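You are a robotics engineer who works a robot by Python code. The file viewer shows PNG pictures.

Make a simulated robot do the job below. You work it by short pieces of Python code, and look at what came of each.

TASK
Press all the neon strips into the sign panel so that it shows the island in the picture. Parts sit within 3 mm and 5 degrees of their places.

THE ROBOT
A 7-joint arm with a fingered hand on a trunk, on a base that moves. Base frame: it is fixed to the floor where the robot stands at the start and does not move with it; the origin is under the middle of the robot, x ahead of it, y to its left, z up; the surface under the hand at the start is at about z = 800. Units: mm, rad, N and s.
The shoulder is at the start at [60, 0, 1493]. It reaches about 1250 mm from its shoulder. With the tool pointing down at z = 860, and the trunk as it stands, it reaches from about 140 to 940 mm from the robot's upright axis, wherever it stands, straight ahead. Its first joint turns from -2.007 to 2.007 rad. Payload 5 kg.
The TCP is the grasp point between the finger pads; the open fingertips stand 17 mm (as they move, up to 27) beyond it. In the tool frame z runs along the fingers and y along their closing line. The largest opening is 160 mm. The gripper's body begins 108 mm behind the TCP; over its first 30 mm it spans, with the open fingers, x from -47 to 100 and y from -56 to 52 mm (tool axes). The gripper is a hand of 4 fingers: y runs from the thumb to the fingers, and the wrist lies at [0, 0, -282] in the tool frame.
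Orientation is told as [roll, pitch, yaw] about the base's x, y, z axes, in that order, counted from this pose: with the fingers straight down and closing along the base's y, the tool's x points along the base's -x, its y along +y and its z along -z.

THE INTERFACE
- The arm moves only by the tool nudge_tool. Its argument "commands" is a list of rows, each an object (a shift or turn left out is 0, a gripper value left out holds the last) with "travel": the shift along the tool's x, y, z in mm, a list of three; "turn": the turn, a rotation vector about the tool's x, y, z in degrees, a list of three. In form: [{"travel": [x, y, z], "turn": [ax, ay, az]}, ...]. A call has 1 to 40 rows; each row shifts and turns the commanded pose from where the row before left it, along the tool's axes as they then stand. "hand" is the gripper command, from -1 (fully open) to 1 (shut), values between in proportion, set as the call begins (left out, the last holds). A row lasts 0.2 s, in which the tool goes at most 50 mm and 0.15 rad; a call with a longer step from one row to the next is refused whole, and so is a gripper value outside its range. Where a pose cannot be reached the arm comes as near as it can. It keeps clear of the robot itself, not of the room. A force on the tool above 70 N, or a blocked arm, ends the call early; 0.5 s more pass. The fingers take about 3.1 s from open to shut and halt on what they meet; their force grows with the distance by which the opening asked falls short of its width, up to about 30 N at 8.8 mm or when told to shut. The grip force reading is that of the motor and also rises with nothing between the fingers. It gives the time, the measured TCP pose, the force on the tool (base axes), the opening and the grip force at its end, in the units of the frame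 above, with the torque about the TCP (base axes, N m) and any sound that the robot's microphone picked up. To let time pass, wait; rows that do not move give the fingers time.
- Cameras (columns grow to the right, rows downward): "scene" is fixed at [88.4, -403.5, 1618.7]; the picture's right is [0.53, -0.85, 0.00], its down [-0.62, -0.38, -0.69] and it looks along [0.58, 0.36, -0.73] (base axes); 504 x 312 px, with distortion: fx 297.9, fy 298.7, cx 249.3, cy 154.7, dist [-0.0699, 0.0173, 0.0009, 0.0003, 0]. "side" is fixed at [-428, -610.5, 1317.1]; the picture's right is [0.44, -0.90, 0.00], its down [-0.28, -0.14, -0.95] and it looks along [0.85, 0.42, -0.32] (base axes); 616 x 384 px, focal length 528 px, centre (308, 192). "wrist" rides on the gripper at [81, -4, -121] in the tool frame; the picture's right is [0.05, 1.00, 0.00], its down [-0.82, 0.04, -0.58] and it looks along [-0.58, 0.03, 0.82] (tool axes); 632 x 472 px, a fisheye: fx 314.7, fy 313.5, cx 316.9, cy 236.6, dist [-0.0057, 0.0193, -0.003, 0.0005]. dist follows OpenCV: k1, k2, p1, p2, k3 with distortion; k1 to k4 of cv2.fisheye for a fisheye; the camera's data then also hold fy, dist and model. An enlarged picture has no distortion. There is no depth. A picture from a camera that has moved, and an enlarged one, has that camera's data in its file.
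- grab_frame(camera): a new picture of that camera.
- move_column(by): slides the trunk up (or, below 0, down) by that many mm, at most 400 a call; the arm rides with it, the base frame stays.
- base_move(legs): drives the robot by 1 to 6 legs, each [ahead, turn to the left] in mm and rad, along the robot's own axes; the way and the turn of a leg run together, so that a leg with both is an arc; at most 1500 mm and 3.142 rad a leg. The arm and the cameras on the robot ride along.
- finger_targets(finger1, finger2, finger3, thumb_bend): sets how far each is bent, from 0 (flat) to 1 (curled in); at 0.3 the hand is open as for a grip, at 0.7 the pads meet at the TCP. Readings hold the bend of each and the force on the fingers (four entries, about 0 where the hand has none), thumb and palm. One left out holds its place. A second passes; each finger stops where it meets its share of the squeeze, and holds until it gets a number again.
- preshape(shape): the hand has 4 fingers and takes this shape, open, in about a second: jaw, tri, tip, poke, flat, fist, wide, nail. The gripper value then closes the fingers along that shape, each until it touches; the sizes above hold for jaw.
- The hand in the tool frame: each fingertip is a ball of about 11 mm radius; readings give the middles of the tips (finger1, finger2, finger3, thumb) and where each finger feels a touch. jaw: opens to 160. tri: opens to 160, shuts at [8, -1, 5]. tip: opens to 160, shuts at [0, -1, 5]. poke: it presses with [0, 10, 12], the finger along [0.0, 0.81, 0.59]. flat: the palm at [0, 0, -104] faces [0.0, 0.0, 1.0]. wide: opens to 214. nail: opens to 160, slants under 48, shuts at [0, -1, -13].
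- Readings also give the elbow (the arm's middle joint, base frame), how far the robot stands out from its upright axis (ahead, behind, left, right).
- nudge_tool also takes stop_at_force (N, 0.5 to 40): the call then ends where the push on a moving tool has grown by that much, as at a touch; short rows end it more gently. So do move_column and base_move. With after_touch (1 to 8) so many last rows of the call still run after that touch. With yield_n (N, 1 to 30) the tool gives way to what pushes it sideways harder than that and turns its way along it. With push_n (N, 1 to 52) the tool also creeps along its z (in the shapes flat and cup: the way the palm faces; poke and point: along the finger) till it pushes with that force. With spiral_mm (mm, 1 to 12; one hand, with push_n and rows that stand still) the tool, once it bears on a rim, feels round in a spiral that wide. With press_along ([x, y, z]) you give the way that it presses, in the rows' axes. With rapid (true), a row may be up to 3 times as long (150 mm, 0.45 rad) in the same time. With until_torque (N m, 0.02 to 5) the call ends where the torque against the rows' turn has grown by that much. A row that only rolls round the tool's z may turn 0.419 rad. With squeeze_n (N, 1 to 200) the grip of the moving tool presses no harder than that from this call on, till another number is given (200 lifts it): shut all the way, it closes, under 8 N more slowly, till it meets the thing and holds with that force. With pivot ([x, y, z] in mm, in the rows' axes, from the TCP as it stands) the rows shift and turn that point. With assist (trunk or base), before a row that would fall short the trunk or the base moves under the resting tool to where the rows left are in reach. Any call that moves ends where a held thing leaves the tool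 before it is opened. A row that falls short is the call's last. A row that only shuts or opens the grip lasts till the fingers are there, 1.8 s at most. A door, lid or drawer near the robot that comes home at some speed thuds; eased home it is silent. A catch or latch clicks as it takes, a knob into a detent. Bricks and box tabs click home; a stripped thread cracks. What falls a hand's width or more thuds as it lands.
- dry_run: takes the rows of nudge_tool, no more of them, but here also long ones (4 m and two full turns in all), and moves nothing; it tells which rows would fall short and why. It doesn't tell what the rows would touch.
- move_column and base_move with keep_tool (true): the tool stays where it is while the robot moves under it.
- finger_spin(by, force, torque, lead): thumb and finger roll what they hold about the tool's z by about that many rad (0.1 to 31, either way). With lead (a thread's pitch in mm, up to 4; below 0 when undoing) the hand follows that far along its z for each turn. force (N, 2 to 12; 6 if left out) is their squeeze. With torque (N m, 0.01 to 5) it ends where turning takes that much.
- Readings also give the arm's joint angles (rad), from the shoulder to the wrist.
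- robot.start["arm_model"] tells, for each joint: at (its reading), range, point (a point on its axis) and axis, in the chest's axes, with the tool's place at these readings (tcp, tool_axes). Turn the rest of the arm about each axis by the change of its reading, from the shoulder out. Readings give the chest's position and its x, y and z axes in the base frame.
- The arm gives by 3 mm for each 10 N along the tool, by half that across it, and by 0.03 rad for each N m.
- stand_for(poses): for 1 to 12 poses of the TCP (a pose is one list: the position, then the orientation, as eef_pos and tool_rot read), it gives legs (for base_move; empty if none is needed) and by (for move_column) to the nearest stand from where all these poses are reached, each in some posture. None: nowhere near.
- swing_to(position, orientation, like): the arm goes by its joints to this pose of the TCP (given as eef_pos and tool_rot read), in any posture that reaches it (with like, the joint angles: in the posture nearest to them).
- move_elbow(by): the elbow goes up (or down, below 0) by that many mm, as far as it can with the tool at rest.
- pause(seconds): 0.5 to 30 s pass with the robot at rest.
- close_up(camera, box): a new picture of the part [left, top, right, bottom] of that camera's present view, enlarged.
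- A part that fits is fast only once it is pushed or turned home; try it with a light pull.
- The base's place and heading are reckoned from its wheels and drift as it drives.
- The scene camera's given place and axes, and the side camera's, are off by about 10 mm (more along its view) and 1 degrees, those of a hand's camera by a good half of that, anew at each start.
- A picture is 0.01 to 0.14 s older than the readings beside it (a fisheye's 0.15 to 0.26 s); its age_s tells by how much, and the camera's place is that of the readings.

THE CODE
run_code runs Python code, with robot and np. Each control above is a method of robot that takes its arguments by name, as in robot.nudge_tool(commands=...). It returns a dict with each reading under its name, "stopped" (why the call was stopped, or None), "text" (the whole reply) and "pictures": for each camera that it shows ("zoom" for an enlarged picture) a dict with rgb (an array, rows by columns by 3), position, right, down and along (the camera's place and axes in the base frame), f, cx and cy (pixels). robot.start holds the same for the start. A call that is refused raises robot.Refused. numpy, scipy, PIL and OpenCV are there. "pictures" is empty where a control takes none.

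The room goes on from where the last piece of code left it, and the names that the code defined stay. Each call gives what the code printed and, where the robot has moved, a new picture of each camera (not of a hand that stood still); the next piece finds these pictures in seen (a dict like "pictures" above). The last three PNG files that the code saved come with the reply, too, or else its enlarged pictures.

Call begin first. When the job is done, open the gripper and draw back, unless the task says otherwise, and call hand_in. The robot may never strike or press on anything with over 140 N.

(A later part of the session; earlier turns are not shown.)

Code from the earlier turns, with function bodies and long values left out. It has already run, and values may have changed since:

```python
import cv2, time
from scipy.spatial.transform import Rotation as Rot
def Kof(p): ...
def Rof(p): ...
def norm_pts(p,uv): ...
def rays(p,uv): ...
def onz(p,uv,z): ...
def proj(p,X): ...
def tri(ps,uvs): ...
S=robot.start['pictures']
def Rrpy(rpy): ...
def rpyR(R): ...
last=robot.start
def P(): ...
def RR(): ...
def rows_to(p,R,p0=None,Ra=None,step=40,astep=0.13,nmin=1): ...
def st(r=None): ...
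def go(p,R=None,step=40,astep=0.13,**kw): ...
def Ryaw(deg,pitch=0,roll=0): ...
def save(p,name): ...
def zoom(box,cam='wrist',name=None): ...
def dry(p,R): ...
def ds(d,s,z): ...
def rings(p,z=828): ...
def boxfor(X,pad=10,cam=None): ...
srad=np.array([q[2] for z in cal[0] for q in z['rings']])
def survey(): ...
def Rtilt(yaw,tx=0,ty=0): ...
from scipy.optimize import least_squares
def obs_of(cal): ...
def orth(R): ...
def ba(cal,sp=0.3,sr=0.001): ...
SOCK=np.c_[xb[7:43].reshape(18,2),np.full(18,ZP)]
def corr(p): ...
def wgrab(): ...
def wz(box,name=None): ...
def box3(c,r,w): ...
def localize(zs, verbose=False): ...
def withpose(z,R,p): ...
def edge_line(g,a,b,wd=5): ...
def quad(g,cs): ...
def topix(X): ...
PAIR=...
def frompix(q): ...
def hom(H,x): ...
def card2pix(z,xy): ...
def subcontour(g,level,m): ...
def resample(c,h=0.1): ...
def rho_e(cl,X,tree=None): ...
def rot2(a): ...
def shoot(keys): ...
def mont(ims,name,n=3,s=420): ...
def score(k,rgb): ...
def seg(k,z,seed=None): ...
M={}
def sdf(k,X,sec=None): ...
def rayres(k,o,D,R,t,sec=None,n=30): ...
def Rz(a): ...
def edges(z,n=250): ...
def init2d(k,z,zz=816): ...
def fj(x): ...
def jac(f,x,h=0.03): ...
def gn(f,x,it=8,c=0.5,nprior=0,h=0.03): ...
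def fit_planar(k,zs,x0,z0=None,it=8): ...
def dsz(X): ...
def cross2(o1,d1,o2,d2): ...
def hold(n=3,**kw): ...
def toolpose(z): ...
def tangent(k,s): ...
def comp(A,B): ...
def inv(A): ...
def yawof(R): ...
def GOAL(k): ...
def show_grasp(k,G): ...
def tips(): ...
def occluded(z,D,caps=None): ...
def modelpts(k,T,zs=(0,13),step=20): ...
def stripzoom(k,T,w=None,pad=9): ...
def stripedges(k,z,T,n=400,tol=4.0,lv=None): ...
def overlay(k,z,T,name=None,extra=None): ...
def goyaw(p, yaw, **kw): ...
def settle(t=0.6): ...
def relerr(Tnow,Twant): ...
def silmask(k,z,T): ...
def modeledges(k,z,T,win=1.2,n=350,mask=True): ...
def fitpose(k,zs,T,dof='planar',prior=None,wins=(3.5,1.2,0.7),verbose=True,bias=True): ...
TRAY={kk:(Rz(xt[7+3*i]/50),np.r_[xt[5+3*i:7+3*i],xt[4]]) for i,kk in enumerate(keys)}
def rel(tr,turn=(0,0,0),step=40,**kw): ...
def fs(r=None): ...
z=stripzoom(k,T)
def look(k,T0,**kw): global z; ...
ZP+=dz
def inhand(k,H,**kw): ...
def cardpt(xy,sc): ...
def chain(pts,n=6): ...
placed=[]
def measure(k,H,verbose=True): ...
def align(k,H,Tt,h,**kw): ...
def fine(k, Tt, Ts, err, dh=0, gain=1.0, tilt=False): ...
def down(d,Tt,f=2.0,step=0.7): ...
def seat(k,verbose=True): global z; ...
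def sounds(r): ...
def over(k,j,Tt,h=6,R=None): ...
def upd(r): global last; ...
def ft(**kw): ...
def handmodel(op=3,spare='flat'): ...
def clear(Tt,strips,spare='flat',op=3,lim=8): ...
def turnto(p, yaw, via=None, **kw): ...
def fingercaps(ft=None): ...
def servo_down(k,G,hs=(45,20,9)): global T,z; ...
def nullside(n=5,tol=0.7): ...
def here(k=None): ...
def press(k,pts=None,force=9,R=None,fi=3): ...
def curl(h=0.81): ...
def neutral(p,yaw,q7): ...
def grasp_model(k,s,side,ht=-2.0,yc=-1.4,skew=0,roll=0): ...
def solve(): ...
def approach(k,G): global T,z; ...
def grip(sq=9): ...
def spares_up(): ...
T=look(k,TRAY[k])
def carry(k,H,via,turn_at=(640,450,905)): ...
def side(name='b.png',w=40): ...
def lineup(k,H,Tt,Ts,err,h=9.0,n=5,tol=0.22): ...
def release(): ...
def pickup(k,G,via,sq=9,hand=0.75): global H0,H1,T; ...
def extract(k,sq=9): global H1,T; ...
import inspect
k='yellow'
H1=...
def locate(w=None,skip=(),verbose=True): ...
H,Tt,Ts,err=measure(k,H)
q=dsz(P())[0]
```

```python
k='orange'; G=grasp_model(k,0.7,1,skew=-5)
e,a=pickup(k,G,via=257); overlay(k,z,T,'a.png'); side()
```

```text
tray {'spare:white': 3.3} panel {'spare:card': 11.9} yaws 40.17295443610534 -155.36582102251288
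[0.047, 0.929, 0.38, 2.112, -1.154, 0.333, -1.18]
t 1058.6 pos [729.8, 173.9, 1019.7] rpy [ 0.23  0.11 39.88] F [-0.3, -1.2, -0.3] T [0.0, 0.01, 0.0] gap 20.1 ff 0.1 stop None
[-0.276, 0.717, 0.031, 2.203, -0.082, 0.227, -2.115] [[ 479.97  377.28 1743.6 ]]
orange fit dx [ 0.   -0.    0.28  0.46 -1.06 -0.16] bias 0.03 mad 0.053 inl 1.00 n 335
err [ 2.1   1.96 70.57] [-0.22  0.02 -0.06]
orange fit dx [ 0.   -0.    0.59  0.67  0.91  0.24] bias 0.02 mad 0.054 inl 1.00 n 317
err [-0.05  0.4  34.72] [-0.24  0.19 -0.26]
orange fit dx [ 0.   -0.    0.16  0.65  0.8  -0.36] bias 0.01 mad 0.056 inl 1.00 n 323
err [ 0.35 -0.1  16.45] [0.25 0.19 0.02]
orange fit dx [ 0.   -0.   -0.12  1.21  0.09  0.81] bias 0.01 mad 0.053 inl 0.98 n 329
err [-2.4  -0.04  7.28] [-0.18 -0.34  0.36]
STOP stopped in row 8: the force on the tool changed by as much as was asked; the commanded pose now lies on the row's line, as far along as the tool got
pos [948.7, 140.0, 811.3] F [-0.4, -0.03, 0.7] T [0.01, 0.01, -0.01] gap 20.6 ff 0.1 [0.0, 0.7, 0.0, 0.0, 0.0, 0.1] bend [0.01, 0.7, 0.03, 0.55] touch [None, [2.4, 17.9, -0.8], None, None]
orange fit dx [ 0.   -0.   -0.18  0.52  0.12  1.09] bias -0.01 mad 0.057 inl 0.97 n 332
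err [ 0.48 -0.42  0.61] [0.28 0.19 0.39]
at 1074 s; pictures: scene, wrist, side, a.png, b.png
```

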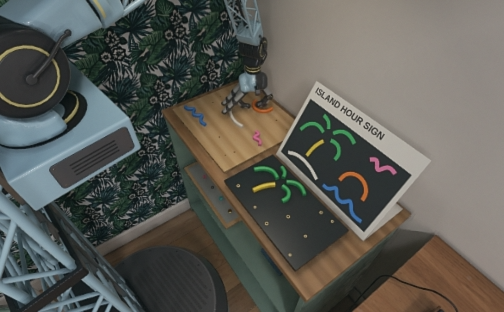

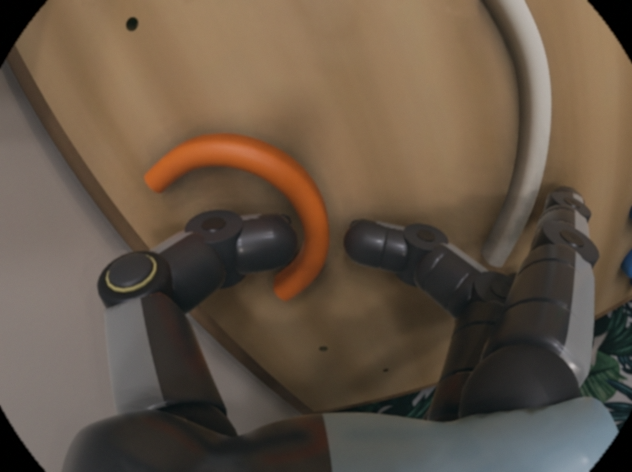

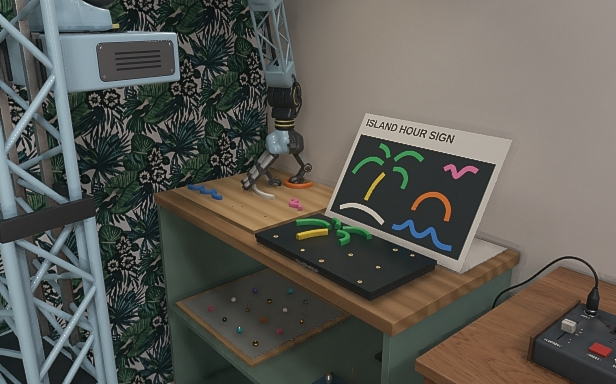

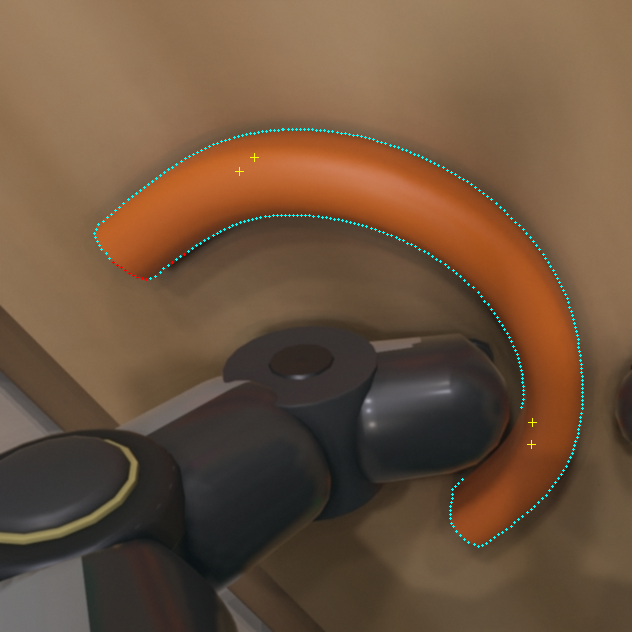

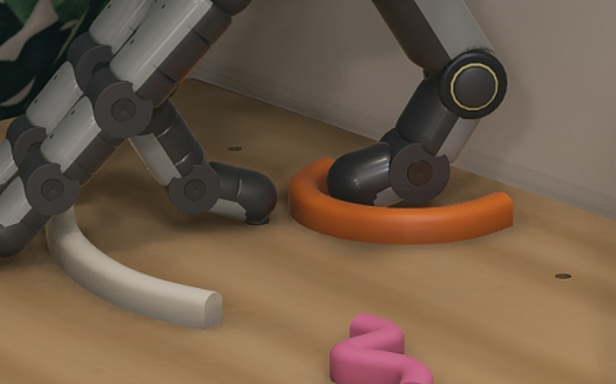

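```python
hold(3,hand=0.87,squeeze_n=9); settle(1.0); fs(); print(last['fingertips'])
hold(3,hand=0.93,squeeze_n=9); settle(1.0); fs(); print(last['fingertips'])
if max(last['finger forces'][1],last['finger forces'][4])<5:
    hold(3,hand=0.975,squeeze_n=9); settle(1.0); fs(); print(last['fingertips'])
side()
```

```text
pos [948.1, 139.5, 810.8] F [0.43, -0.39, 2.74] T [0.03, 0.06, 0.0] gap 8.5 ff 0.9 [0.5, 0.1, 0.0, 0.0, 2.2, 0.0] bend [0.05, 0.73, 0.03, 0.59] touch [[29.8, 118.6, -0.2], None, None, [0.0, -10.3, -7.4]]
[[29.7, 118.7, -10.1], [-0.3, 13.3, -12.0], [-30.5, 121.7, -12.3], [0.2, -18.3, -14.0]]
pos [947.9, 140.5, 812.3] F [-0.04, 0.75, 5.72] T [0.27, 0.17, -0.01] gap 6.6 ff 3.3 [0.6, 3.5, 1.9, 0.0, 2.4, 0.1] bend [0.09, 0.74, 0.09, 0.59] touch [[30.4, 116.1, 1.5], [-0.1, 5.0, -10.0], [-29.4, 115.5, 2.0], [2.5, -6.1, -6.2]]
[[29.8, 115.6, -7.5], [-0.1, 12.5, -12.2], [-29.7, 116.5, -6.8], [-0.2, -17.2, -14.0]]
pos [947.3, 140.7, 812.6] F [0.26, 0.41, 6.5] T [0.55, 0.33, 0.02] gap 5.8 ff 9.0 [4.8, 4.5, 4.4, 0.0, 10.2, 0.0] bend [0.12, 0.74, 0.13, 0.59] touch [[30.2, 104.9, -4.0], [-2.1, 3.5, -6.7], [-29.4, 112.2, 4.0], [6.5, -9.0, -2.8]]
[[30.1, 113.1, -6.1], [-0.1, 12.5, -12.2], [-30.1, 112.5, -5.0], [-0.2, -17.2, -14.0]]
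at 1081 s; pictures: scene, wrist, side, b.png
```

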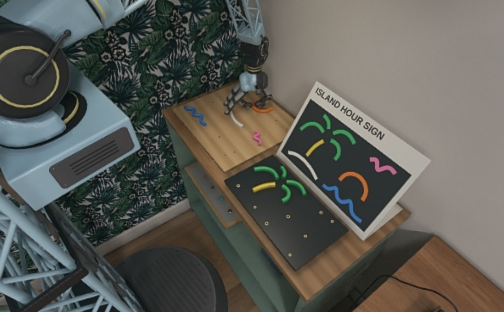

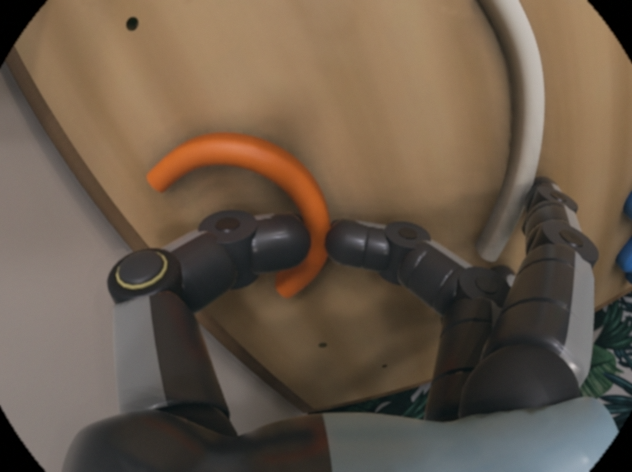

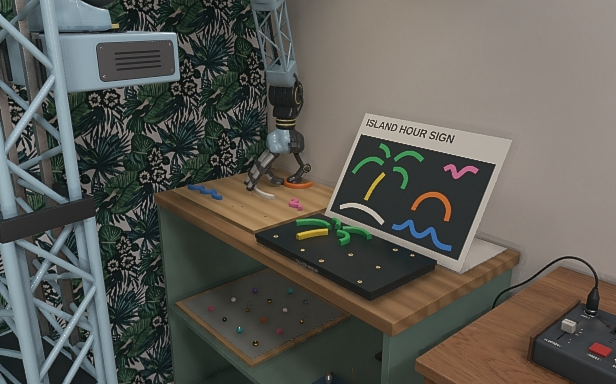

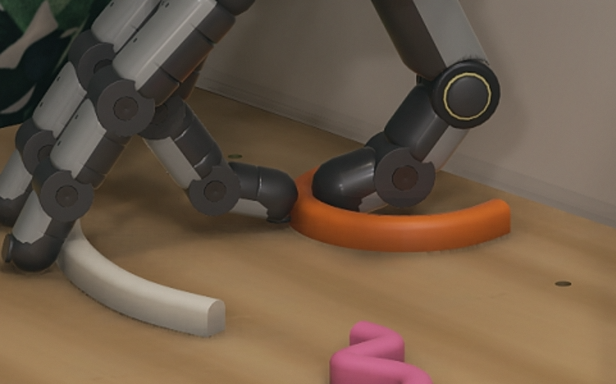

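```python
def extract2(k):
    global H1,T
    spares_up(); nullside(3,0.7); T=look(k,TRAY[k]); H1=comp(inv(toolpose(z)),T); print('H0',H1[1])
    for i in range(4):
        rel([0,0,-3],step=1); settle(0.5); fs(); nullside(1,0.6)
        if i in(1,3): H1=inhand(k,H1)
    go(P()+[0,0,25],step=8); settle(); fs(); H1=inhand(k,H1); overlay(k,z,comp(toolpose(z),H1),'a.png'); side()
extract2(k)
```

```text
pos [949.0, 140.7, 812.3] F [0.02, -1.04, 4.78] T [0.04, -0.01, 0.05] gap 130.2 ff 8.5 [0.0, 8.6, 0.1, 0.0, 8.6, 0.0] bend [0.0, 0.74, 0.04, 0.59] touch [None, [-3.0, 4.4, -6.1], None, [4.8, -7.2, -4.3]]
[[30.0, 125.4, -15.8], [-0.1, 12.0, -12.5], [-29.7, 121.8, -12.5], [-0.2, -17.2, -14.0]]
pos [949.0, 140.7, 812.3] F [0.46, -1.07, 4.98] T [0.02, -0.01, 0.04] gap 130.2 ff 8.7 [0.0, 8.6, 0.0, 0.0, 8.7, 0.0] bend [0.0, 0.74, 0.04, 0.59] touch [None, [-3.3, 5.4, -6.1], None, [4.9, -8.0, -4.5]]
pos [949.0, 140.7, 812.3] F [0.54, -0.71, 4.86] T [-0.01, -0.02, 0.05] gap 130.2 ff 8.7 [0.1, 8.6, 0.0, 0.0, 8.7, 0.0] bend [0.0, 0.74, 0.04, 0.59] touch [None, [-3.0, 5.1, -6.7], None, [4.3, -7.8, -4.0]]
pos [949.0, 140.7, 812.4] F [-0.32, -1.03, 3.21] T [0.02, 0.01, 0.11] gap 130.2 ff 7.6 [0.0, 8.2, 0.1, 0.1, 7.6, 0.0] bend [0.0, 0.74, 0.04, 0.59] touch [None, [-3.1, 5.2, -6.6], None, [5.2, -7.9, -4.8]]
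orange fit dx [ 0.   -0.   -0.38  1.19  1.07  0.66] bias -0.02 mad 0.049 inl 0.93 n 287
H0 [  8.89 -30.4    0.18]
pos [948.7, 139.6, 813.7] F [0.99, -0.31, -0.16] T [0.03, -0.03, 0.06] gap 129.4 ff 5.2 [0.0, 5.6, 0.0, 0.0, 6.2, 0.0] bend [0.0, 0.74, 0.04, 0.86] touch [None, [0.0, 5.0, -7.2], None, [6.6, -6.5, -2.9]]
pos [948.9, 139.6, 813.7] F [0.22, -0.34, 0.67] T [0.0, -0.01, 0.03] gap 129.3 ff 5.5 [0.0, 5.9, 0.1, 0.0, 6.0, 0.1] bend [0.0, 0.74, 0.04, 0.86] touch [None, [-0.7, 5.3, -7.2], None, [5.4, -6.8, -2.9]]
pos [950.1, 139.0, 815.1] F [0.86, -0.28, -0.43] T [0.0, -0.01, 0.03] gap 130.0 ff 5.8 [0.0, 5.5, 0.0, 0.0, 6.6, 0.0] bend [0.0, 0.74, 0.05, 0.86] touch [None, [-3.3, 5.0, -5.5], None, [2.9, -6.6, -3.1]]
pos [949.0, 138.5, 816.8] F [0.4, -0.31, -0.78] T [0.02, -0.01, 0.01] gap 130.0 ff 6.2 [0.0, 5.5, 0.1, 0.1, 6.4, 0.1] bend [0.0, 0.74, 0.05, 0.86] touch [None, [-3.3, 4.9, -5.4], None, [2.2, -6.9, -3.8]]
orange fit dx [ 1.21 -1.14 -0.47 -0.37 -0.03 -3.06] bias 0.06 mad 0.039 inl 1.00 n 284
in hand [  9.2  -30.2    3.24] change [-0.18 -1.65  0.46] tilt [1.46 0.06]
pos [949.9, 139.2, 819.0] F [0.34, -0.5, -0.78] T [0.02, 0.0, 0.02] gap 130.1 ff 5.9 [0.0, 5.7, 0.0, 0.1, 6.6, 0.1] bend [0.0, 0.74, 0.05, 0.86] touch [None, [-3.5, 5.0, -3.5], None, [1.6, -7.0, -2.1]]
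pos [949.9, 139.2, 819.0] F [0.31, -0.57, -0.76] T [0.05, -0.02, 0.02] gap 130.1 ff 6.1 [0.1, 5.5, 0.1, 0.1, 6.7, 0.1] bend [0.0, 0.74, 0.05, 0.86] touch [None, [-4.0, 5.4, -4.5], None, [2.1, -7.5, -2.1]]
pos [949.4, 138.8, 822.8] F [0.74, -0.62, -0.77] T [0.02, -0.01, 0.04] gap 130.1 ff 6.3 [0.1, 5.5, 0.0, 0.0, 6.7, 0.1] bend [0.0, 0.74, 0.05, 0.86] touch [None, [-4.7, 5.2, -3.2], None, [2.0, -6.8, -1.7]]
pos [949.4, 138.8, 822.8] F [0.76, -0.67, -0.52] T [0.02, 0.02, 0.04] gap 130.1 ff 5.9 [0.0, 5.5, 0.1, 0.1, 6.5, 0.0] bend [0.0, 0.74, 0.05, 0.86] touch [None, [-5.6, 4.7, -3.7], None, [2.2, -7.3, -1.5]]
orange fit dx [ 4.67 -3.13 -0.35  0.09  0.45 -2.35] bias 0.09 mad 0.036 inl 1.00 n 286
in hand [  8.85 -29.93   5.59] change [-1.52 -5.41  0.33] tilt [ 6.86 -1.43]
pos [950.4, 137.5, 847.0] F [-0.73, -3.22, -2.63] T [0.01, 0.05, -0.06] gap 130.5 ff 6.9 [0.0, 5.1, 0.0, 0.0, 8.2, 0.1] bend [0.0, 0.74, 0.05, 0.6] touch [None, [-6.2, 4.0, -2.0], None, [-7.1, -7.5, -1.9]]
orange fit dx [19.01 -7.6  -1.59  0.68  3.06 -8.95] bias 0.03 mad 0.052 inl 0.98 n 284
in hand [  6.37 -28.09  14.56] change [ -9.57 -18.11   1.51] tilt [ 24.23 -10.11]
at 1098 s; pictures: scene, wrist, side, a.png, b.png
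```

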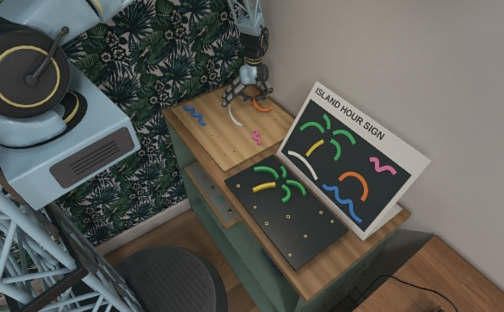

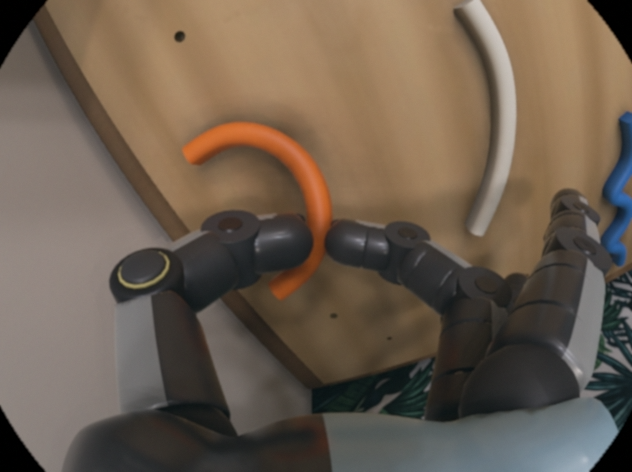

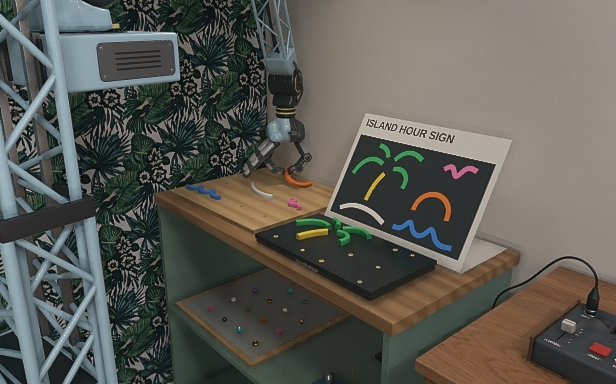

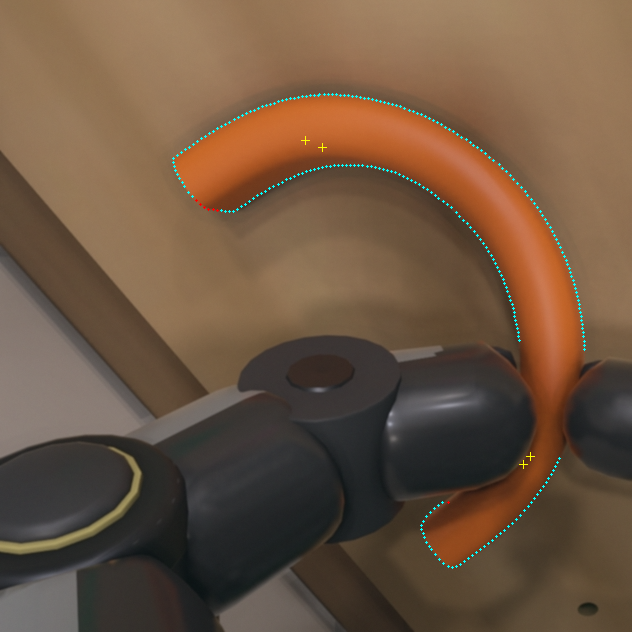

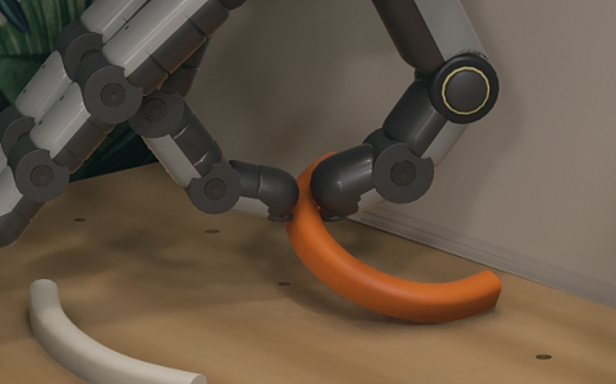

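```python
def traypins(k,H):
    Ts=comp(toolpose(z),H); a=np.c_[M[k]['pins'],[0,0]]; b=np.c_[M[k]['pins'],[-6.7,-6.7]]
    ref=a@TRAY[k][0].T+TRAY[k][1]
    print('roots',(a@Ts[0].T+Ts[1]-ref).ravel(),'tips',(b@Ts[0].T+Ts[1]-ref).ravel(),'tilt',np.degrees(Ts[0][:2,2])); return Ts,b@Ts[0].T+Ts[1]-ref
traypins(k,H1)
for i in range(3):
    go(P()+[0,0,-6],step=2,stop_at_force=6); settle(0.5); fs(); nullside(1,1.0); H1=inhand(k,H1); traypins(k,H1)
overlay(k,z,comp(toolpose(z),H1),'a.png'); side()
```

```text
roots [ 1.7   4.89  2.18  2.37 -3.44 36.99] tips [ 3.09  7.66 -3.76  3.75 -0.67 31.05] tilt [-11.82 -23.7 ]
pos [949.5, 139.0, 842.0] F [-0.64, -0.13, -0.48] T [0.01, 0.01, 0.0] gap 129.9 ff 6.1 [0.1, 6.4, 0.1, 0.1, 6.2, 0.1] bend [0.0, 0.74, 0.05, 0.86] touch [None, [-5.4, 5.2, -2.3], None, [-8.3, -8.2, -2.3]]
orange fit dx [-4.17 -1.64  0.22  0.26 -0.84  2.53] bias 0.04 mad 0.057 inl 0.98 n 285
in hand [  6.71 -28.88  12.02] change [ 4.24  1.46 -0.23] tilt [22.89 -6.39]
roots [ 3.19  4.97  2.69  2.57 -0.98 32.73] tips [ 4.74  7.32 -3.39  4.11  1.36 26.65] tilt [-13.23 -20.07]
pos [950.1, 140.2, 835.8] F [-1.02, 2.71, 0.76] T [0.02, 0.03, -0.01] gap 129.4 ff 6.8 [0.1, 7.8, 0.0, 0.0, 5.1, 0.1] bend [0.0, 0.73, 0.05, 0.87] touch [None, [-1.7, 5.6, -2.0], None, [-8.3, -5.5, -3.0]]
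pos [949.7, 140.3, 835.6] F [-0.59, 0.67, 0.1] T [0.0, 0.01, -0.05] gap 129.4 ff 6.3 [0.0, 6.8, 0.0, 0.0, 5.7, 0.0] bend [0.0, 0.73, 0.05, 0.87] touch [None, [-1.7, 6.2, -3.3], None, [-8.1, -5.8, -3.2]]
orange fit dx [-4.77 -1.14 -0.52 -0.45 -0.16  2.71] bias 0.07 mad 0.049 inl 0.98 n 289
in hand [  7.15 -28.69   9.31] change [4.38 2.22 0.52] tilt [20.89 -2.16]
roots [ 1.17  3.94  1.5   0.74  0.18 25.58] tips [ 2.86  5.75 -4.72  2.43  1.99 19.35] tilt [-14.42 -15.5 ]
pos [948.0, 140.9, 831.0] F [0.06, 2.86, 1.08] T [-0.02, 0.01, 0.03] gap 129.1 ff 5.9 [0.0, 7.6, 0.1, 0.0, 5.1, 0.0] bend [0.0, 0.73, 0.05, 0.87] touch [None, [-4.5, 6.7, -3.1], None, [-4.4, -5.9, -2.5]]
pos [948.1, 141.0, 830.9] F [-0.48, 1.0, 0.22] T [-0.02, -0.01, -0.03] gap 129.2 ff 6.4 [0.0, 6.7, 0.1, 0.0, 5.9, 0.0] bend [0.0, 0.73, 0.05, 0.87] touch [None, [-5.1, 5.6, -3.0], None, [-4.7, -6.0, -2.5]]
orange fit dx [-5.04  0.1   0.67  0.33 -0.47  2.62] bias 0.08 mad 0.034 inl 0.98 n 288
in hand [  7.19 -29.25   6.69] change [ 3.76  3.35 -0.67] tilt [17.73  1.16]
roots [ 1.77  4.97  2.23  0.31  3.14 19.78] tips [ 3.44  6.26 -4.13  1.97  4.43 13.42] tilt [-14.23 -11.01]
at 1105 s; pictures: scene, wrist, side, a.png, b.png
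```

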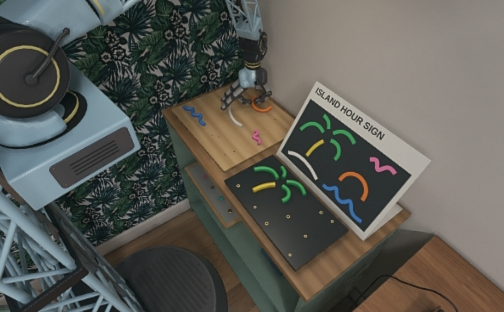

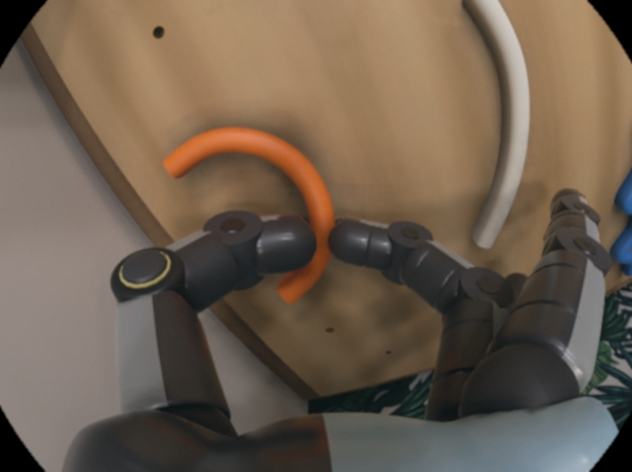

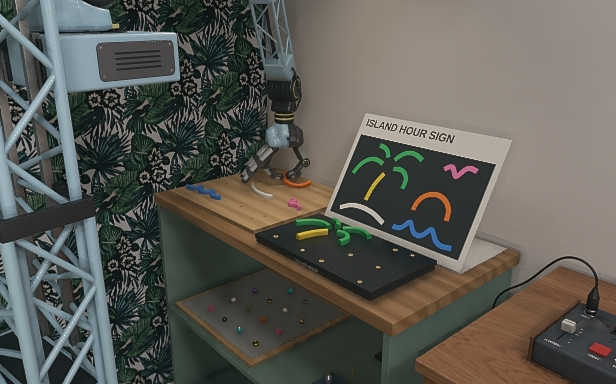

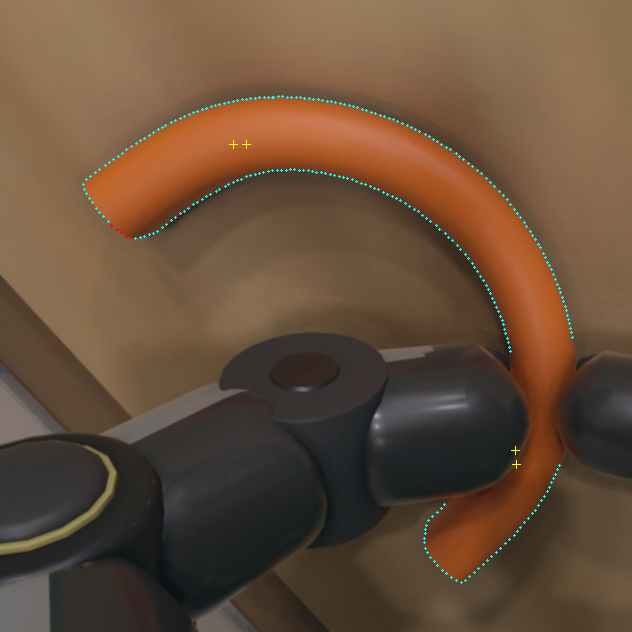

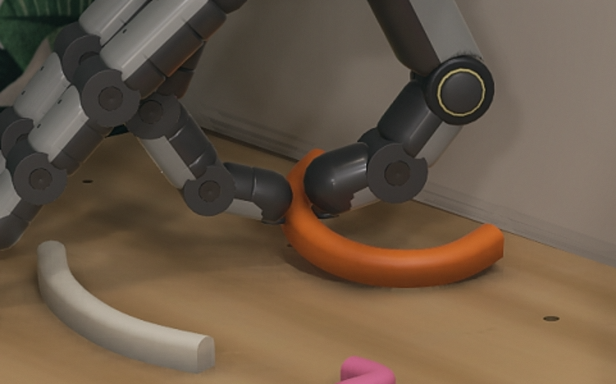

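```python
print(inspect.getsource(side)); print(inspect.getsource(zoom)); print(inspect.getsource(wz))
r=robot.close_up(camera='side',box=[268,160,328,198]); from PIL import Image
Image.fromarray(r['pictures']['zoom']['rgb']).save('a.png')
r=robot.close_up(camera='scene',box=[240,85,290,120]); Image.fromarray(r['pictures']['zoom']['rgb']).save('b.png')
r=robot.close_up(camera='wrist',box=[140,90,400,350]); Image.fromarray(r['pictures']['zoom']['rgb']).save('c.png')
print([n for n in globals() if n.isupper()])
```

```text
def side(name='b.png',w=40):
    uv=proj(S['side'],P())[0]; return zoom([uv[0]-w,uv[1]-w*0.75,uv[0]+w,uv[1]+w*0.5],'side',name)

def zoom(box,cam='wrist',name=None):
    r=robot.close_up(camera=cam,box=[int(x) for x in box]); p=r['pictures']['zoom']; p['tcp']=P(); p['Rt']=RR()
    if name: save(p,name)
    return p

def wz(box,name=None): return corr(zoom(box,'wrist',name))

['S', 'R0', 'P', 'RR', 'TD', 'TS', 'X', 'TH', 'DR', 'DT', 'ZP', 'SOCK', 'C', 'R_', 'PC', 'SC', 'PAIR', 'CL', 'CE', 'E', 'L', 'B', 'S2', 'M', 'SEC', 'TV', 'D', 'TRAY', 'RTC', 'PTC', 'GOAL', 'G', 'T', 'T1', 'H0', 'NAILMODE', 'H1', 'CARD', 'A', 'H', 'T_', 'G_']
at 1105 s; pictures: a.png, b.png, c.png
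```

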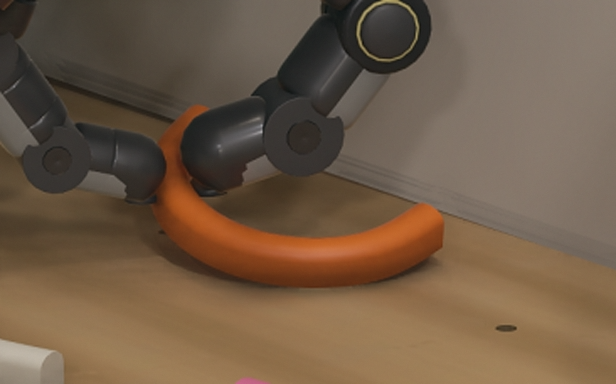

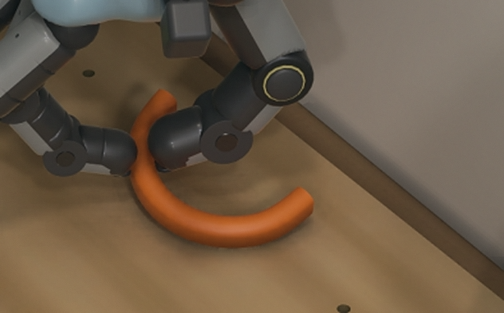

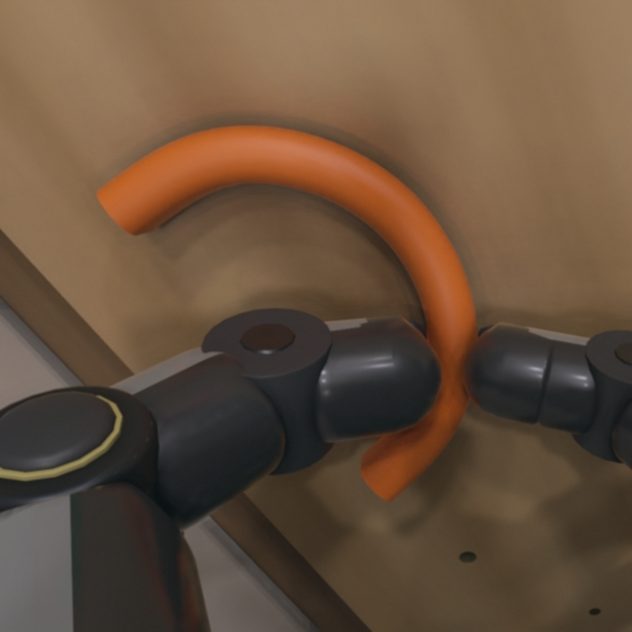

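```python
w=wgrab()
zz=stripzoom('white',TRAY['white'],w); T_=fitpose('white',zz,TRAY['white'],prior=[1e-3,1e-3,3,3,3,1e-3])
HOLES={kk:np.c_[M[kk]['pins'],[0,0]]@TRAY[kk][0].T+TRAY[kk][1] for kk in M}
for kk in HOLES: print(kk,HOLES[kk].ravel(),proj(w,HOLES[kk]).ravel())
```

```text
white fit dx [-0.    0.    0.57  1.81  4.52 -0.  ] bias 0.28 mad 0.106 inl 0.69 n 350
gsmall [726.15 154.16 812.49 718.78 180.04 812.49] [614.97 -18.47 636.28  14.8 ]
gA [1019.4   211.61  812.49 1009.75  271.16  812.49] [323.32 325.29 383.04 348.86]
gB [928.21  14.73 812.49 902.45 -46.49 812.49] [153.48  20.96 101.3  -78.37]
gC [691.5   59.72 812.49 660.96  79.09 812.49] [ 553.22 -184.12  600.6  -167.98]
yellow [884.48 307.78 812.49 935.28 304.64 812.49] [529.37 285.56 477.11 319.11]
white [820.16 128.3  812.49 877.08 208.43 812.49] [490.85  23.68 488.75 200.12]
orange [957.43  71.44 812.49 967.27 149.18 812.49] [206.69 134.66 308.74 235.11]
pink [814.49  31.66 812.49 782.05   3.65 812.49] [ 353.53 -135.39  356.98 -202.54]
blue [788.13 367.31 812.49 750.47 257.82 812.49] [623.51 252.75 639.15 137.18]
at 1105 s; pictures: 1724_zoom.png
```

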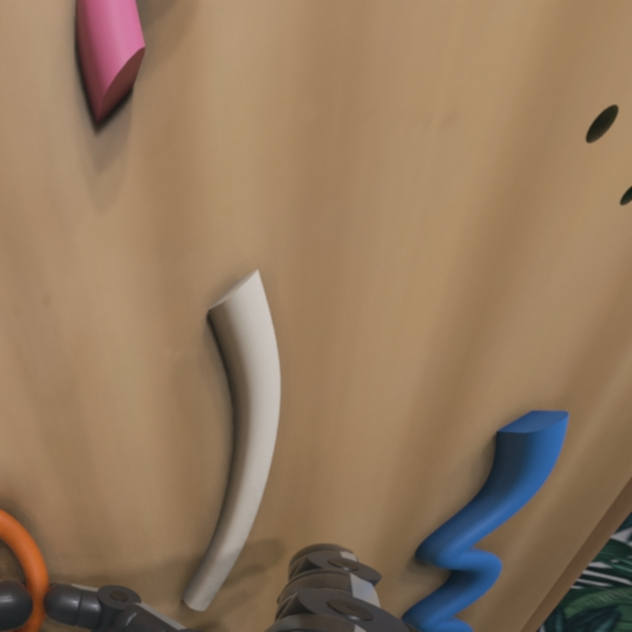

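```python
ZT=812.49
def holes(z_):
    im=z_['rgb'].astype(np.float32); g=cv2.GaussianBlur(im[...,0],(0,0),0.7); bg=cv2.medianBlur(z_['rgb'][...,0],101).astype(np.float32)
    m=(g<0.66*bg).astype(np.uint8); cs,h=cv2.findContours(m,cv2.RETR_EXTERNAL,cv2.CHAIN_APPROX_NONE); out=[]
    for c in cs:
        if len(c)<20: continue
        c=c[:,0].astype(float)
        if c.min()<2 or c[:,0].max()>m.shape[1]-3 or c[:,1].max()>m.shape[0]-3: continue
        X=onz(z_,c,ZT)[:,:2]; A_=np.c_[2*X,np.ones(len(X))]; s=np.linalg.lstsq(A_,(X**2).sum(1),rcond=None)[0]
        ce=s[:2]; rad=np.sqrt(s[2]+ce@ce); res=np.std(np.linalg.norm(X-ce,axis=1))
        if 1.4<rad<3.6 and res<0.3: out.append((ce,rad,res))
    return out
def trayfix(w=None,free=None,apply=False):
    w=w or wgrab(); free=free or placed; Hs=np.vstack([np.c_[M[kk]['pins'],[0,0]]@TRAY[kk][0].T+TRAY[kk][1] for kk in free]); uv=proj(w,Hs); A_=[];B_=[]
    for X,u in zip(Hs,uv):
        if not(45<u[0]<590 and 8<u[1]<400): continue
        u=np.clip(u,40,[591,431]); z_=wz([u[0]-40,u[1]-40,u[0]+40,u[1]+40])
        for ce,rad,res in holes(z_):
            if np.linalg.norm(ce-X[:2])<12: A_.append(X[:2]); B_.append(ce); print('hole',X[:2],ce-X[:2],'r %.2f res %.2f'%(rad,res))
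    A_=np.array(A_);B_=np.array(B_)
    if len(A_)<2: return None
    a=A_-A_.mean(0); b=B_-B_.mean(0); th=np.arctan2((a[:,0]*b[:,1]-a[:,1]*b[:,0]).sum(),(a*b).sum()); Rr=Rz(th); t=np.r_[B_.mean(0),0]-Rr@np.r_[A_.mean(0),0]
    print('tray turn',np.degrees(th),'res',np.abs(A_@Rr[:2,:2].T+t[:2]-B_).max(),'shift at hand',Rr@P()+t-P())
    if apply:
        for kk in TRAY: TRAY[kk]=comp((Rr,t),TRAY[kk])
    return Rr,t
D_=trayfix(w)
a0=S['side']['rgb']; a1=robot.grab_frame(camera='side')['pictures']['side']['rgb']
for nm,(x0,y0,x1,y1) in dict(blue=(183,180,228,202),pink=(284,194,306,213),panel=(360,265,440,302),card=(420,130,500,200)).items():
    A_=cv2.resize(cv2.cvtColor(a0[y0:y1,x0:x1],cv2.COLOR_RGB2GRAY).astype(np.float32),None,fx=1,fy=1); B_=cv2.cvtColor(a1[y0:y1,x0:x1],cv2.COLOR_RGB2GRAY).astype(np.float32)
    Wm=np.eye(2,3,dtype=np.float32)
    try: cc,Wm=cv2.findTransformECC(A_,B_,Wm,cv2.MOTION_TRANSLATION,(3,100,1e-6),None,1); print(nm,Wm[:,2],cc)
    except Exception as ex: print(nm,'fail')
```

```text
hole [928.21  14.73] [2.92 5.69] r 3.08 res 0.03
hole [1009.75  271.16] [0.15 7.69] r 1.90 res 0.23
tray turn 0.6894138634427082 res 0.5212425085816221 shift at hand [1.56 6.44 0.  ]
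blue [-1.34  0.  ] 0.9251268254972048
pink [-0.96 -0.19] 0.7069980009527557
panel [-0.02  0.  ] 0.9987321928007968
card [ 0.03 -0.05] 0.86038900676693
at 1105 s; pictures: 1727_zoom.png, 1728_zoom.png, 1729_zoom.png
```

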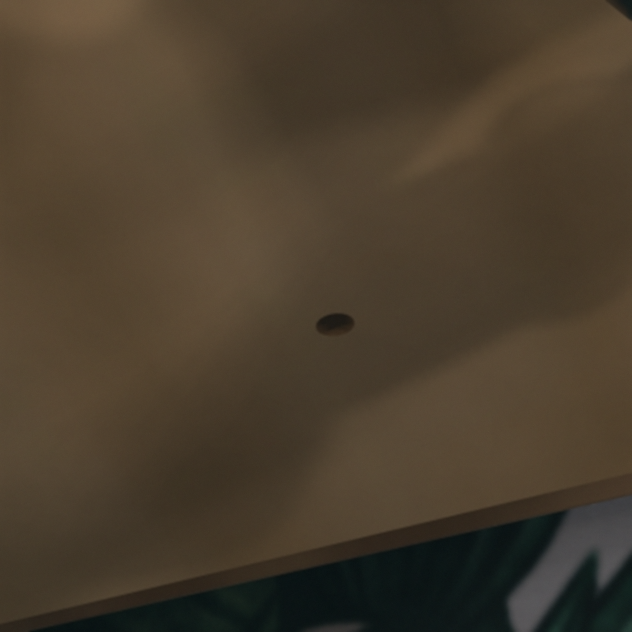

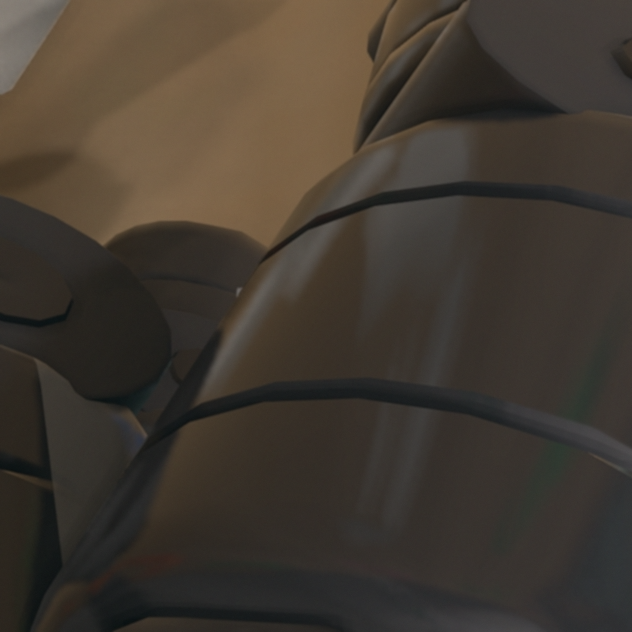

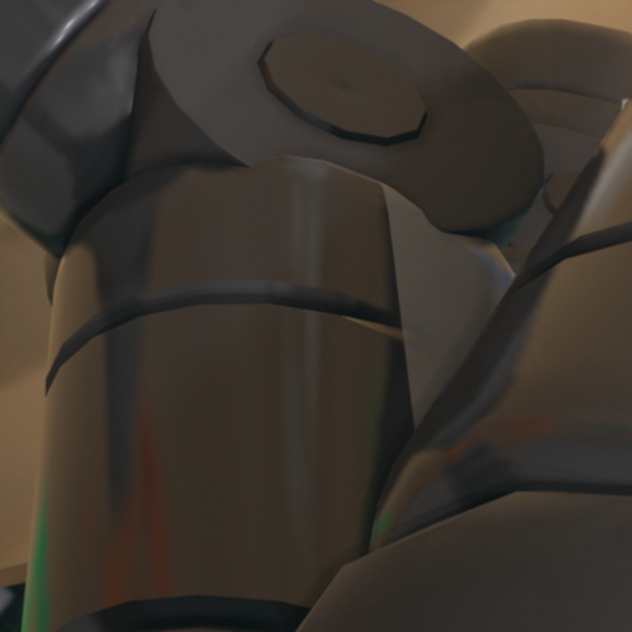

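```python
TRAY0=dict(TRAY)
for kk in TRAY: TRAY[kk]=comp(D_,TRAY[kk])
H1=inhand(k,H1); Ts,dv=traypins(k,H1)
for i in range(3):
    hz=dv[1,2]+0  # near tip height over the tray top
    if hz<3: break
    u=np.diff(np.c_[M[k]['pins'],[0,0]]@TRAY[k][0].T,axis=0)[0]; u/=np.linalg.norm(u); n_=np.array([-u[1],u[0],0])
    side_=-(dv[1]@n_)*n_*0.7
    go(P()+side_+u*0.4+[0,0,-min(4,hz-1.5)],step=1.5,stop_at_force=4); settle(0.5); fs(); nullside(2,0.7); H1=inhand(k,H1); Ts,dv=traypins(k,H1)
overlay(k,z,comp(toolpose(z),H1),'a.png'); side()
```

```text
orange fit dx [-0.19 -0.06 -0.13  0.01  0.01 -0.01] bias 0.08 mad 0.036 inl 0.98 n 288
in hand [  7.17 -29.25   6.7 ] change [0.19 0.07 0.13] tilt [17.66  1.37]
roots [-0.68 -1.59  2.34 -1.06 -3.49 19.65] tips [ 0.99 -0.32 -4.02  0.61 -2.23 13.29] tilt [-14.31 -10.8 ]
pos [950.3, 141.9, 825.6] F [0.12, 1.22, 1.06] T [0.0, 0.02, -0.01] gap 128.9 ff 6.3 [0.1, 7.0, 0.0, 0.0, 6.8, 0.0] bend [0.0, 0.73, 0.05, 0.87] touch [None, [-4.7, 5.2, -3.2], None, [-1.8, -4.6, -3.6]]
pos [950.4, 142.0, 825.5] F [-0.37, 0.25, 0.68] T [-0.02, 0.0, -0.03] gap 128.9 ff 6.7 [0.0, 6.8, 0.1, 0.0, 7.4, 0.0] bend [0.0, 0.73, 0.05, 0.87] touch [None, [-3.9, 6.0, -2.2], None, [-3.8, -4.8, -3.3]]
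orange fit dx [-4.24 -0.84 -0.38 -0.23 -0.29  2.18] bias 0.11 mad 0.032 inl 0.98 n 290
in hand [  7.53 -29.31   4.52] change [3.77 2.1  0.38] tilt [15.63  5.08]
roots [-1.68 -1.49  4.15 -1.6  -2.37 15.8 ] tips [ 0.1  -0.73 -2.26  0.18 -1.61  9.38] tilt [-15.23  -6.52]
pos [948.8, 142.5, 822.2] F [1.0, 1.0, 0.83] T [-0.04, 0.01, -0.03] gap 128.3 ff 6.7 [0.1, 6.6, 0.1, 0.0, 7.5, 0.0] bend [0.0, 0.73, 0.05, 0.88] touch [None, [-4.5, 6.8, -3.7], None, [0.0, -5.0, -3.8]]
pos [948.8, 142.5, 822.2] F [0.35, 0.84, 1.34] T [-0.02, 0.02, 0.02] gap 128.3 ff 6.6 [0.1, 6.6, 0.0, 0.1, 7.6, 0.0] bend [0.0, 0.73, 0.05, 0.88] touch [None, [-5.1, 6.6, -3.6], None, [0.0, -5.6, -4.2]]
pos [948.9, 142.6, 822.3] F [0.35, 0.55, 0.88] T [-0.02, 0.0, 0.0] gap 128.3 ff 7.2 [0.0, 6.5, 0.0, 0.0, 7.6, 0.1] bend [0.0, 0.73, 0.05, 0.88] touch [None, [-5.1, 5.8, -3.2], None, [-0.8, -5.1, -4.5]]
orange fit dx [-5.44 -0.82 -0.57 -0.28 -0.11  2.67] bias 0.11 mad 0.046 inl 0.97 n 290
in hand [  7.82 -29.2    1.86] change [4.67 2.9  0.58] tilt [12.77  9.71]
roots [-2.23 -2.26  5.41 -1.55 -2.46  9.71] tips [-0.37 -2.14 -1.03  0.31 -2.34  3.28] tilt [-15.94  -1.08]
pos [948.7, 143.6, 820.6] F [1.72, -0.05, 2.25] T [-0.07, 0.06, 0.05] gap 128.4 ff 8.4 [0.1, 6.6, 0.1, 0.0, 9.6, 0.0] bend [0.0, 0.73, 0.02, 0.88] touch [None, [-4.2, 6.7, -3.1], None, [2.7, -3.5, -5.5]]
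pos [949.3, 143.2, 820.3] F [1.19, 0.59, 2.78] T [-0.09, 0.03, -0.01] gap 128.3 ff 7.9 [0.0, 6.9, 0.0, 0.1, 9.7, 0.0] bend [0.0, 0.73, 0.03, 0.88] touch [None, [-4.4, 7.0, -3.2], None, [1.0, -3.8, -4.5]]
pos [949.4, 143.3, 820.6] F [0.56, 0.09, 1.65] T [-0.02, 0.02, -0.02] gap 128.4 ff 7.9 [0.0, 6.7, 0.1, 0.0, 8.5, 0.1] bend [0.0, 0.73, 0.03, 0.88] touch [None, [-4.7, 7.3, -2.4], None, [0.5, -3.5, -3.8]]
orange fit dx [-3.2   0.45 -0.6  -0.44 -0.11  1.42] bias 0.09 mad 0.042 inl 0.98 n 289
in hand [  8.22 -28.99   0.43] change [2.15 2.42 0.61] tilt [10.33 11.89]
roots [-2.3  -1.48  8.41 -0.9  -1.66  8.42] tips [-0.49 -1.72  1.97  0.92 -1.9   1.98] tilt [-15.5    2.05]
at 1115 s; pictures: scene, wrist, side, a.png, b.png
```

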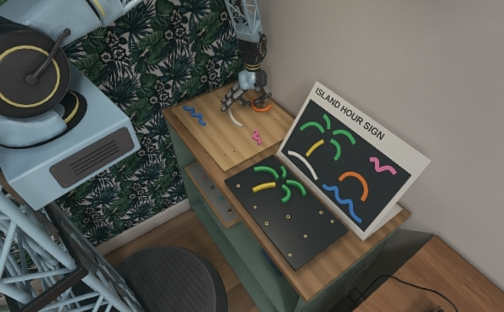

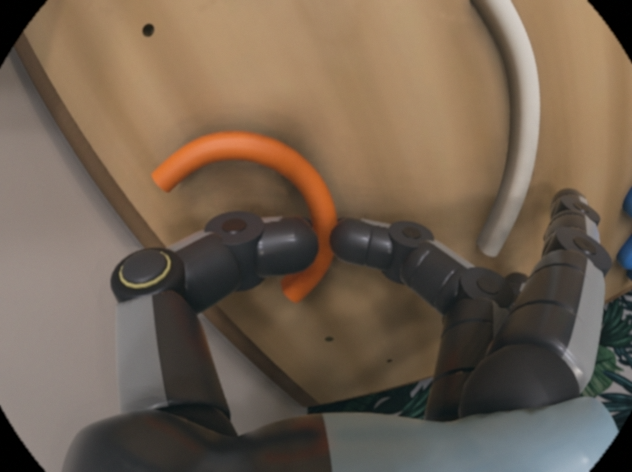

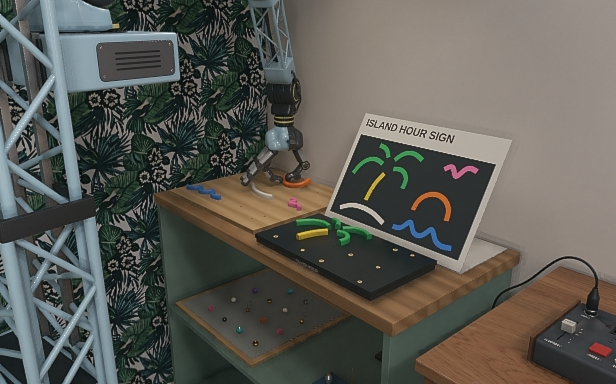

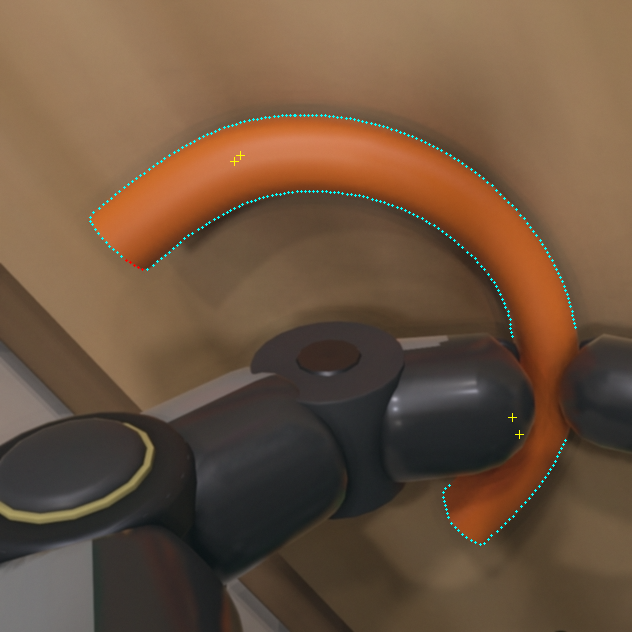

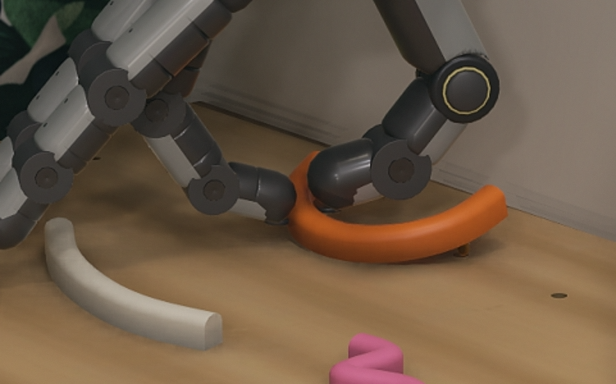

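```python
go(P()+[0,0,10],step=2,stop_at_force=5); settle(1.0); fs(); H1=inhand(k,H1); traypins(k,H1)
settle(3.0); fs(); H1=inhand(k,H1)
Rp,pp=comp(GOAL(k),inv(H1)); print(dsz(pp),yawof(Rp),'tool z (d,s,z)',dsz(Rp[:,2]),clear((Rp,pp),{a:GOAL(a) for a in placed},lim=25))
for nm,A_ in handmodel(3,'flat').items():
    X=A_[:,:3]@Rp.T+pp; print(nm,'lowest over panel',(X[:,2]-A_[:,3]-ZP).min().round(1))
overlay(k,z,comp(toolpose(z),H1),'a.png'); side()
```

```text
pos [948.1, 143.0, 829.9] F [-0.02, 0.27, -0.17] T [0.01, 0.01, -0.02] gap 128.4 ff 5.4 [0.1, 5.4, 0.2, 0.0, 5.2, 0.0] bend [0.0, 0.73, 0.03, 0.88] touch [None, [-6.0, 6.4, -0.7], None, [-6.7, -6.0, -3.5]]
orange fit dx [ 7.54 -0.62  2.78  1.77  0.74 -4.31] bias 0.10 mad 0.044 inl 0.98 n 287
in hand [  6.41 -29.6    4.75] change [-5.36 -5.34 -2.78] tilt [15.9   6.12]
roots [ 1.22 -0.95  6.81 -1.1  -1.43 17.28] tips [ 3.1  -0.25  0.41  0.77 -0.72 10.89] tilt [-16.06  -6.04]
pos [948.1, 142.9, 829.9] F [-0.07, -0.1, -0.25] T [0.01, -0.03, 0.01] gap 128.4 ff 5.1 [0.1, 5.4, 0.0, 0.1, 5.2, 0.0] bend [0.0, 0.73, 0.03, 0.88] touch [None, [-5.9, 7.0, -0.4], None, [-6.8, -5.8, -3.6]]
orange fit dx [ 0.3   0.12  0.24  0.05  0.02 -0.09] bias 0.11 mad 0.038 inl 0.98 n 287
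in hand [  6.36 -29.62   4.84] change [-0.3  -0.1  -0.24] tilt [16.02  5.76]
[[615.01 -63.3  831.02]] -155.80709001451336 tool z (d,s,z) [[ 0.26  0.14 -0.95]] {}
thumb lowest over panel 5.1
finger lowest over panel 8.3
body lowest over panel 76.7
spare lowest over panel 8.4
at 1120 s; pictures: scene, wrist, side, a.png, b.png
```

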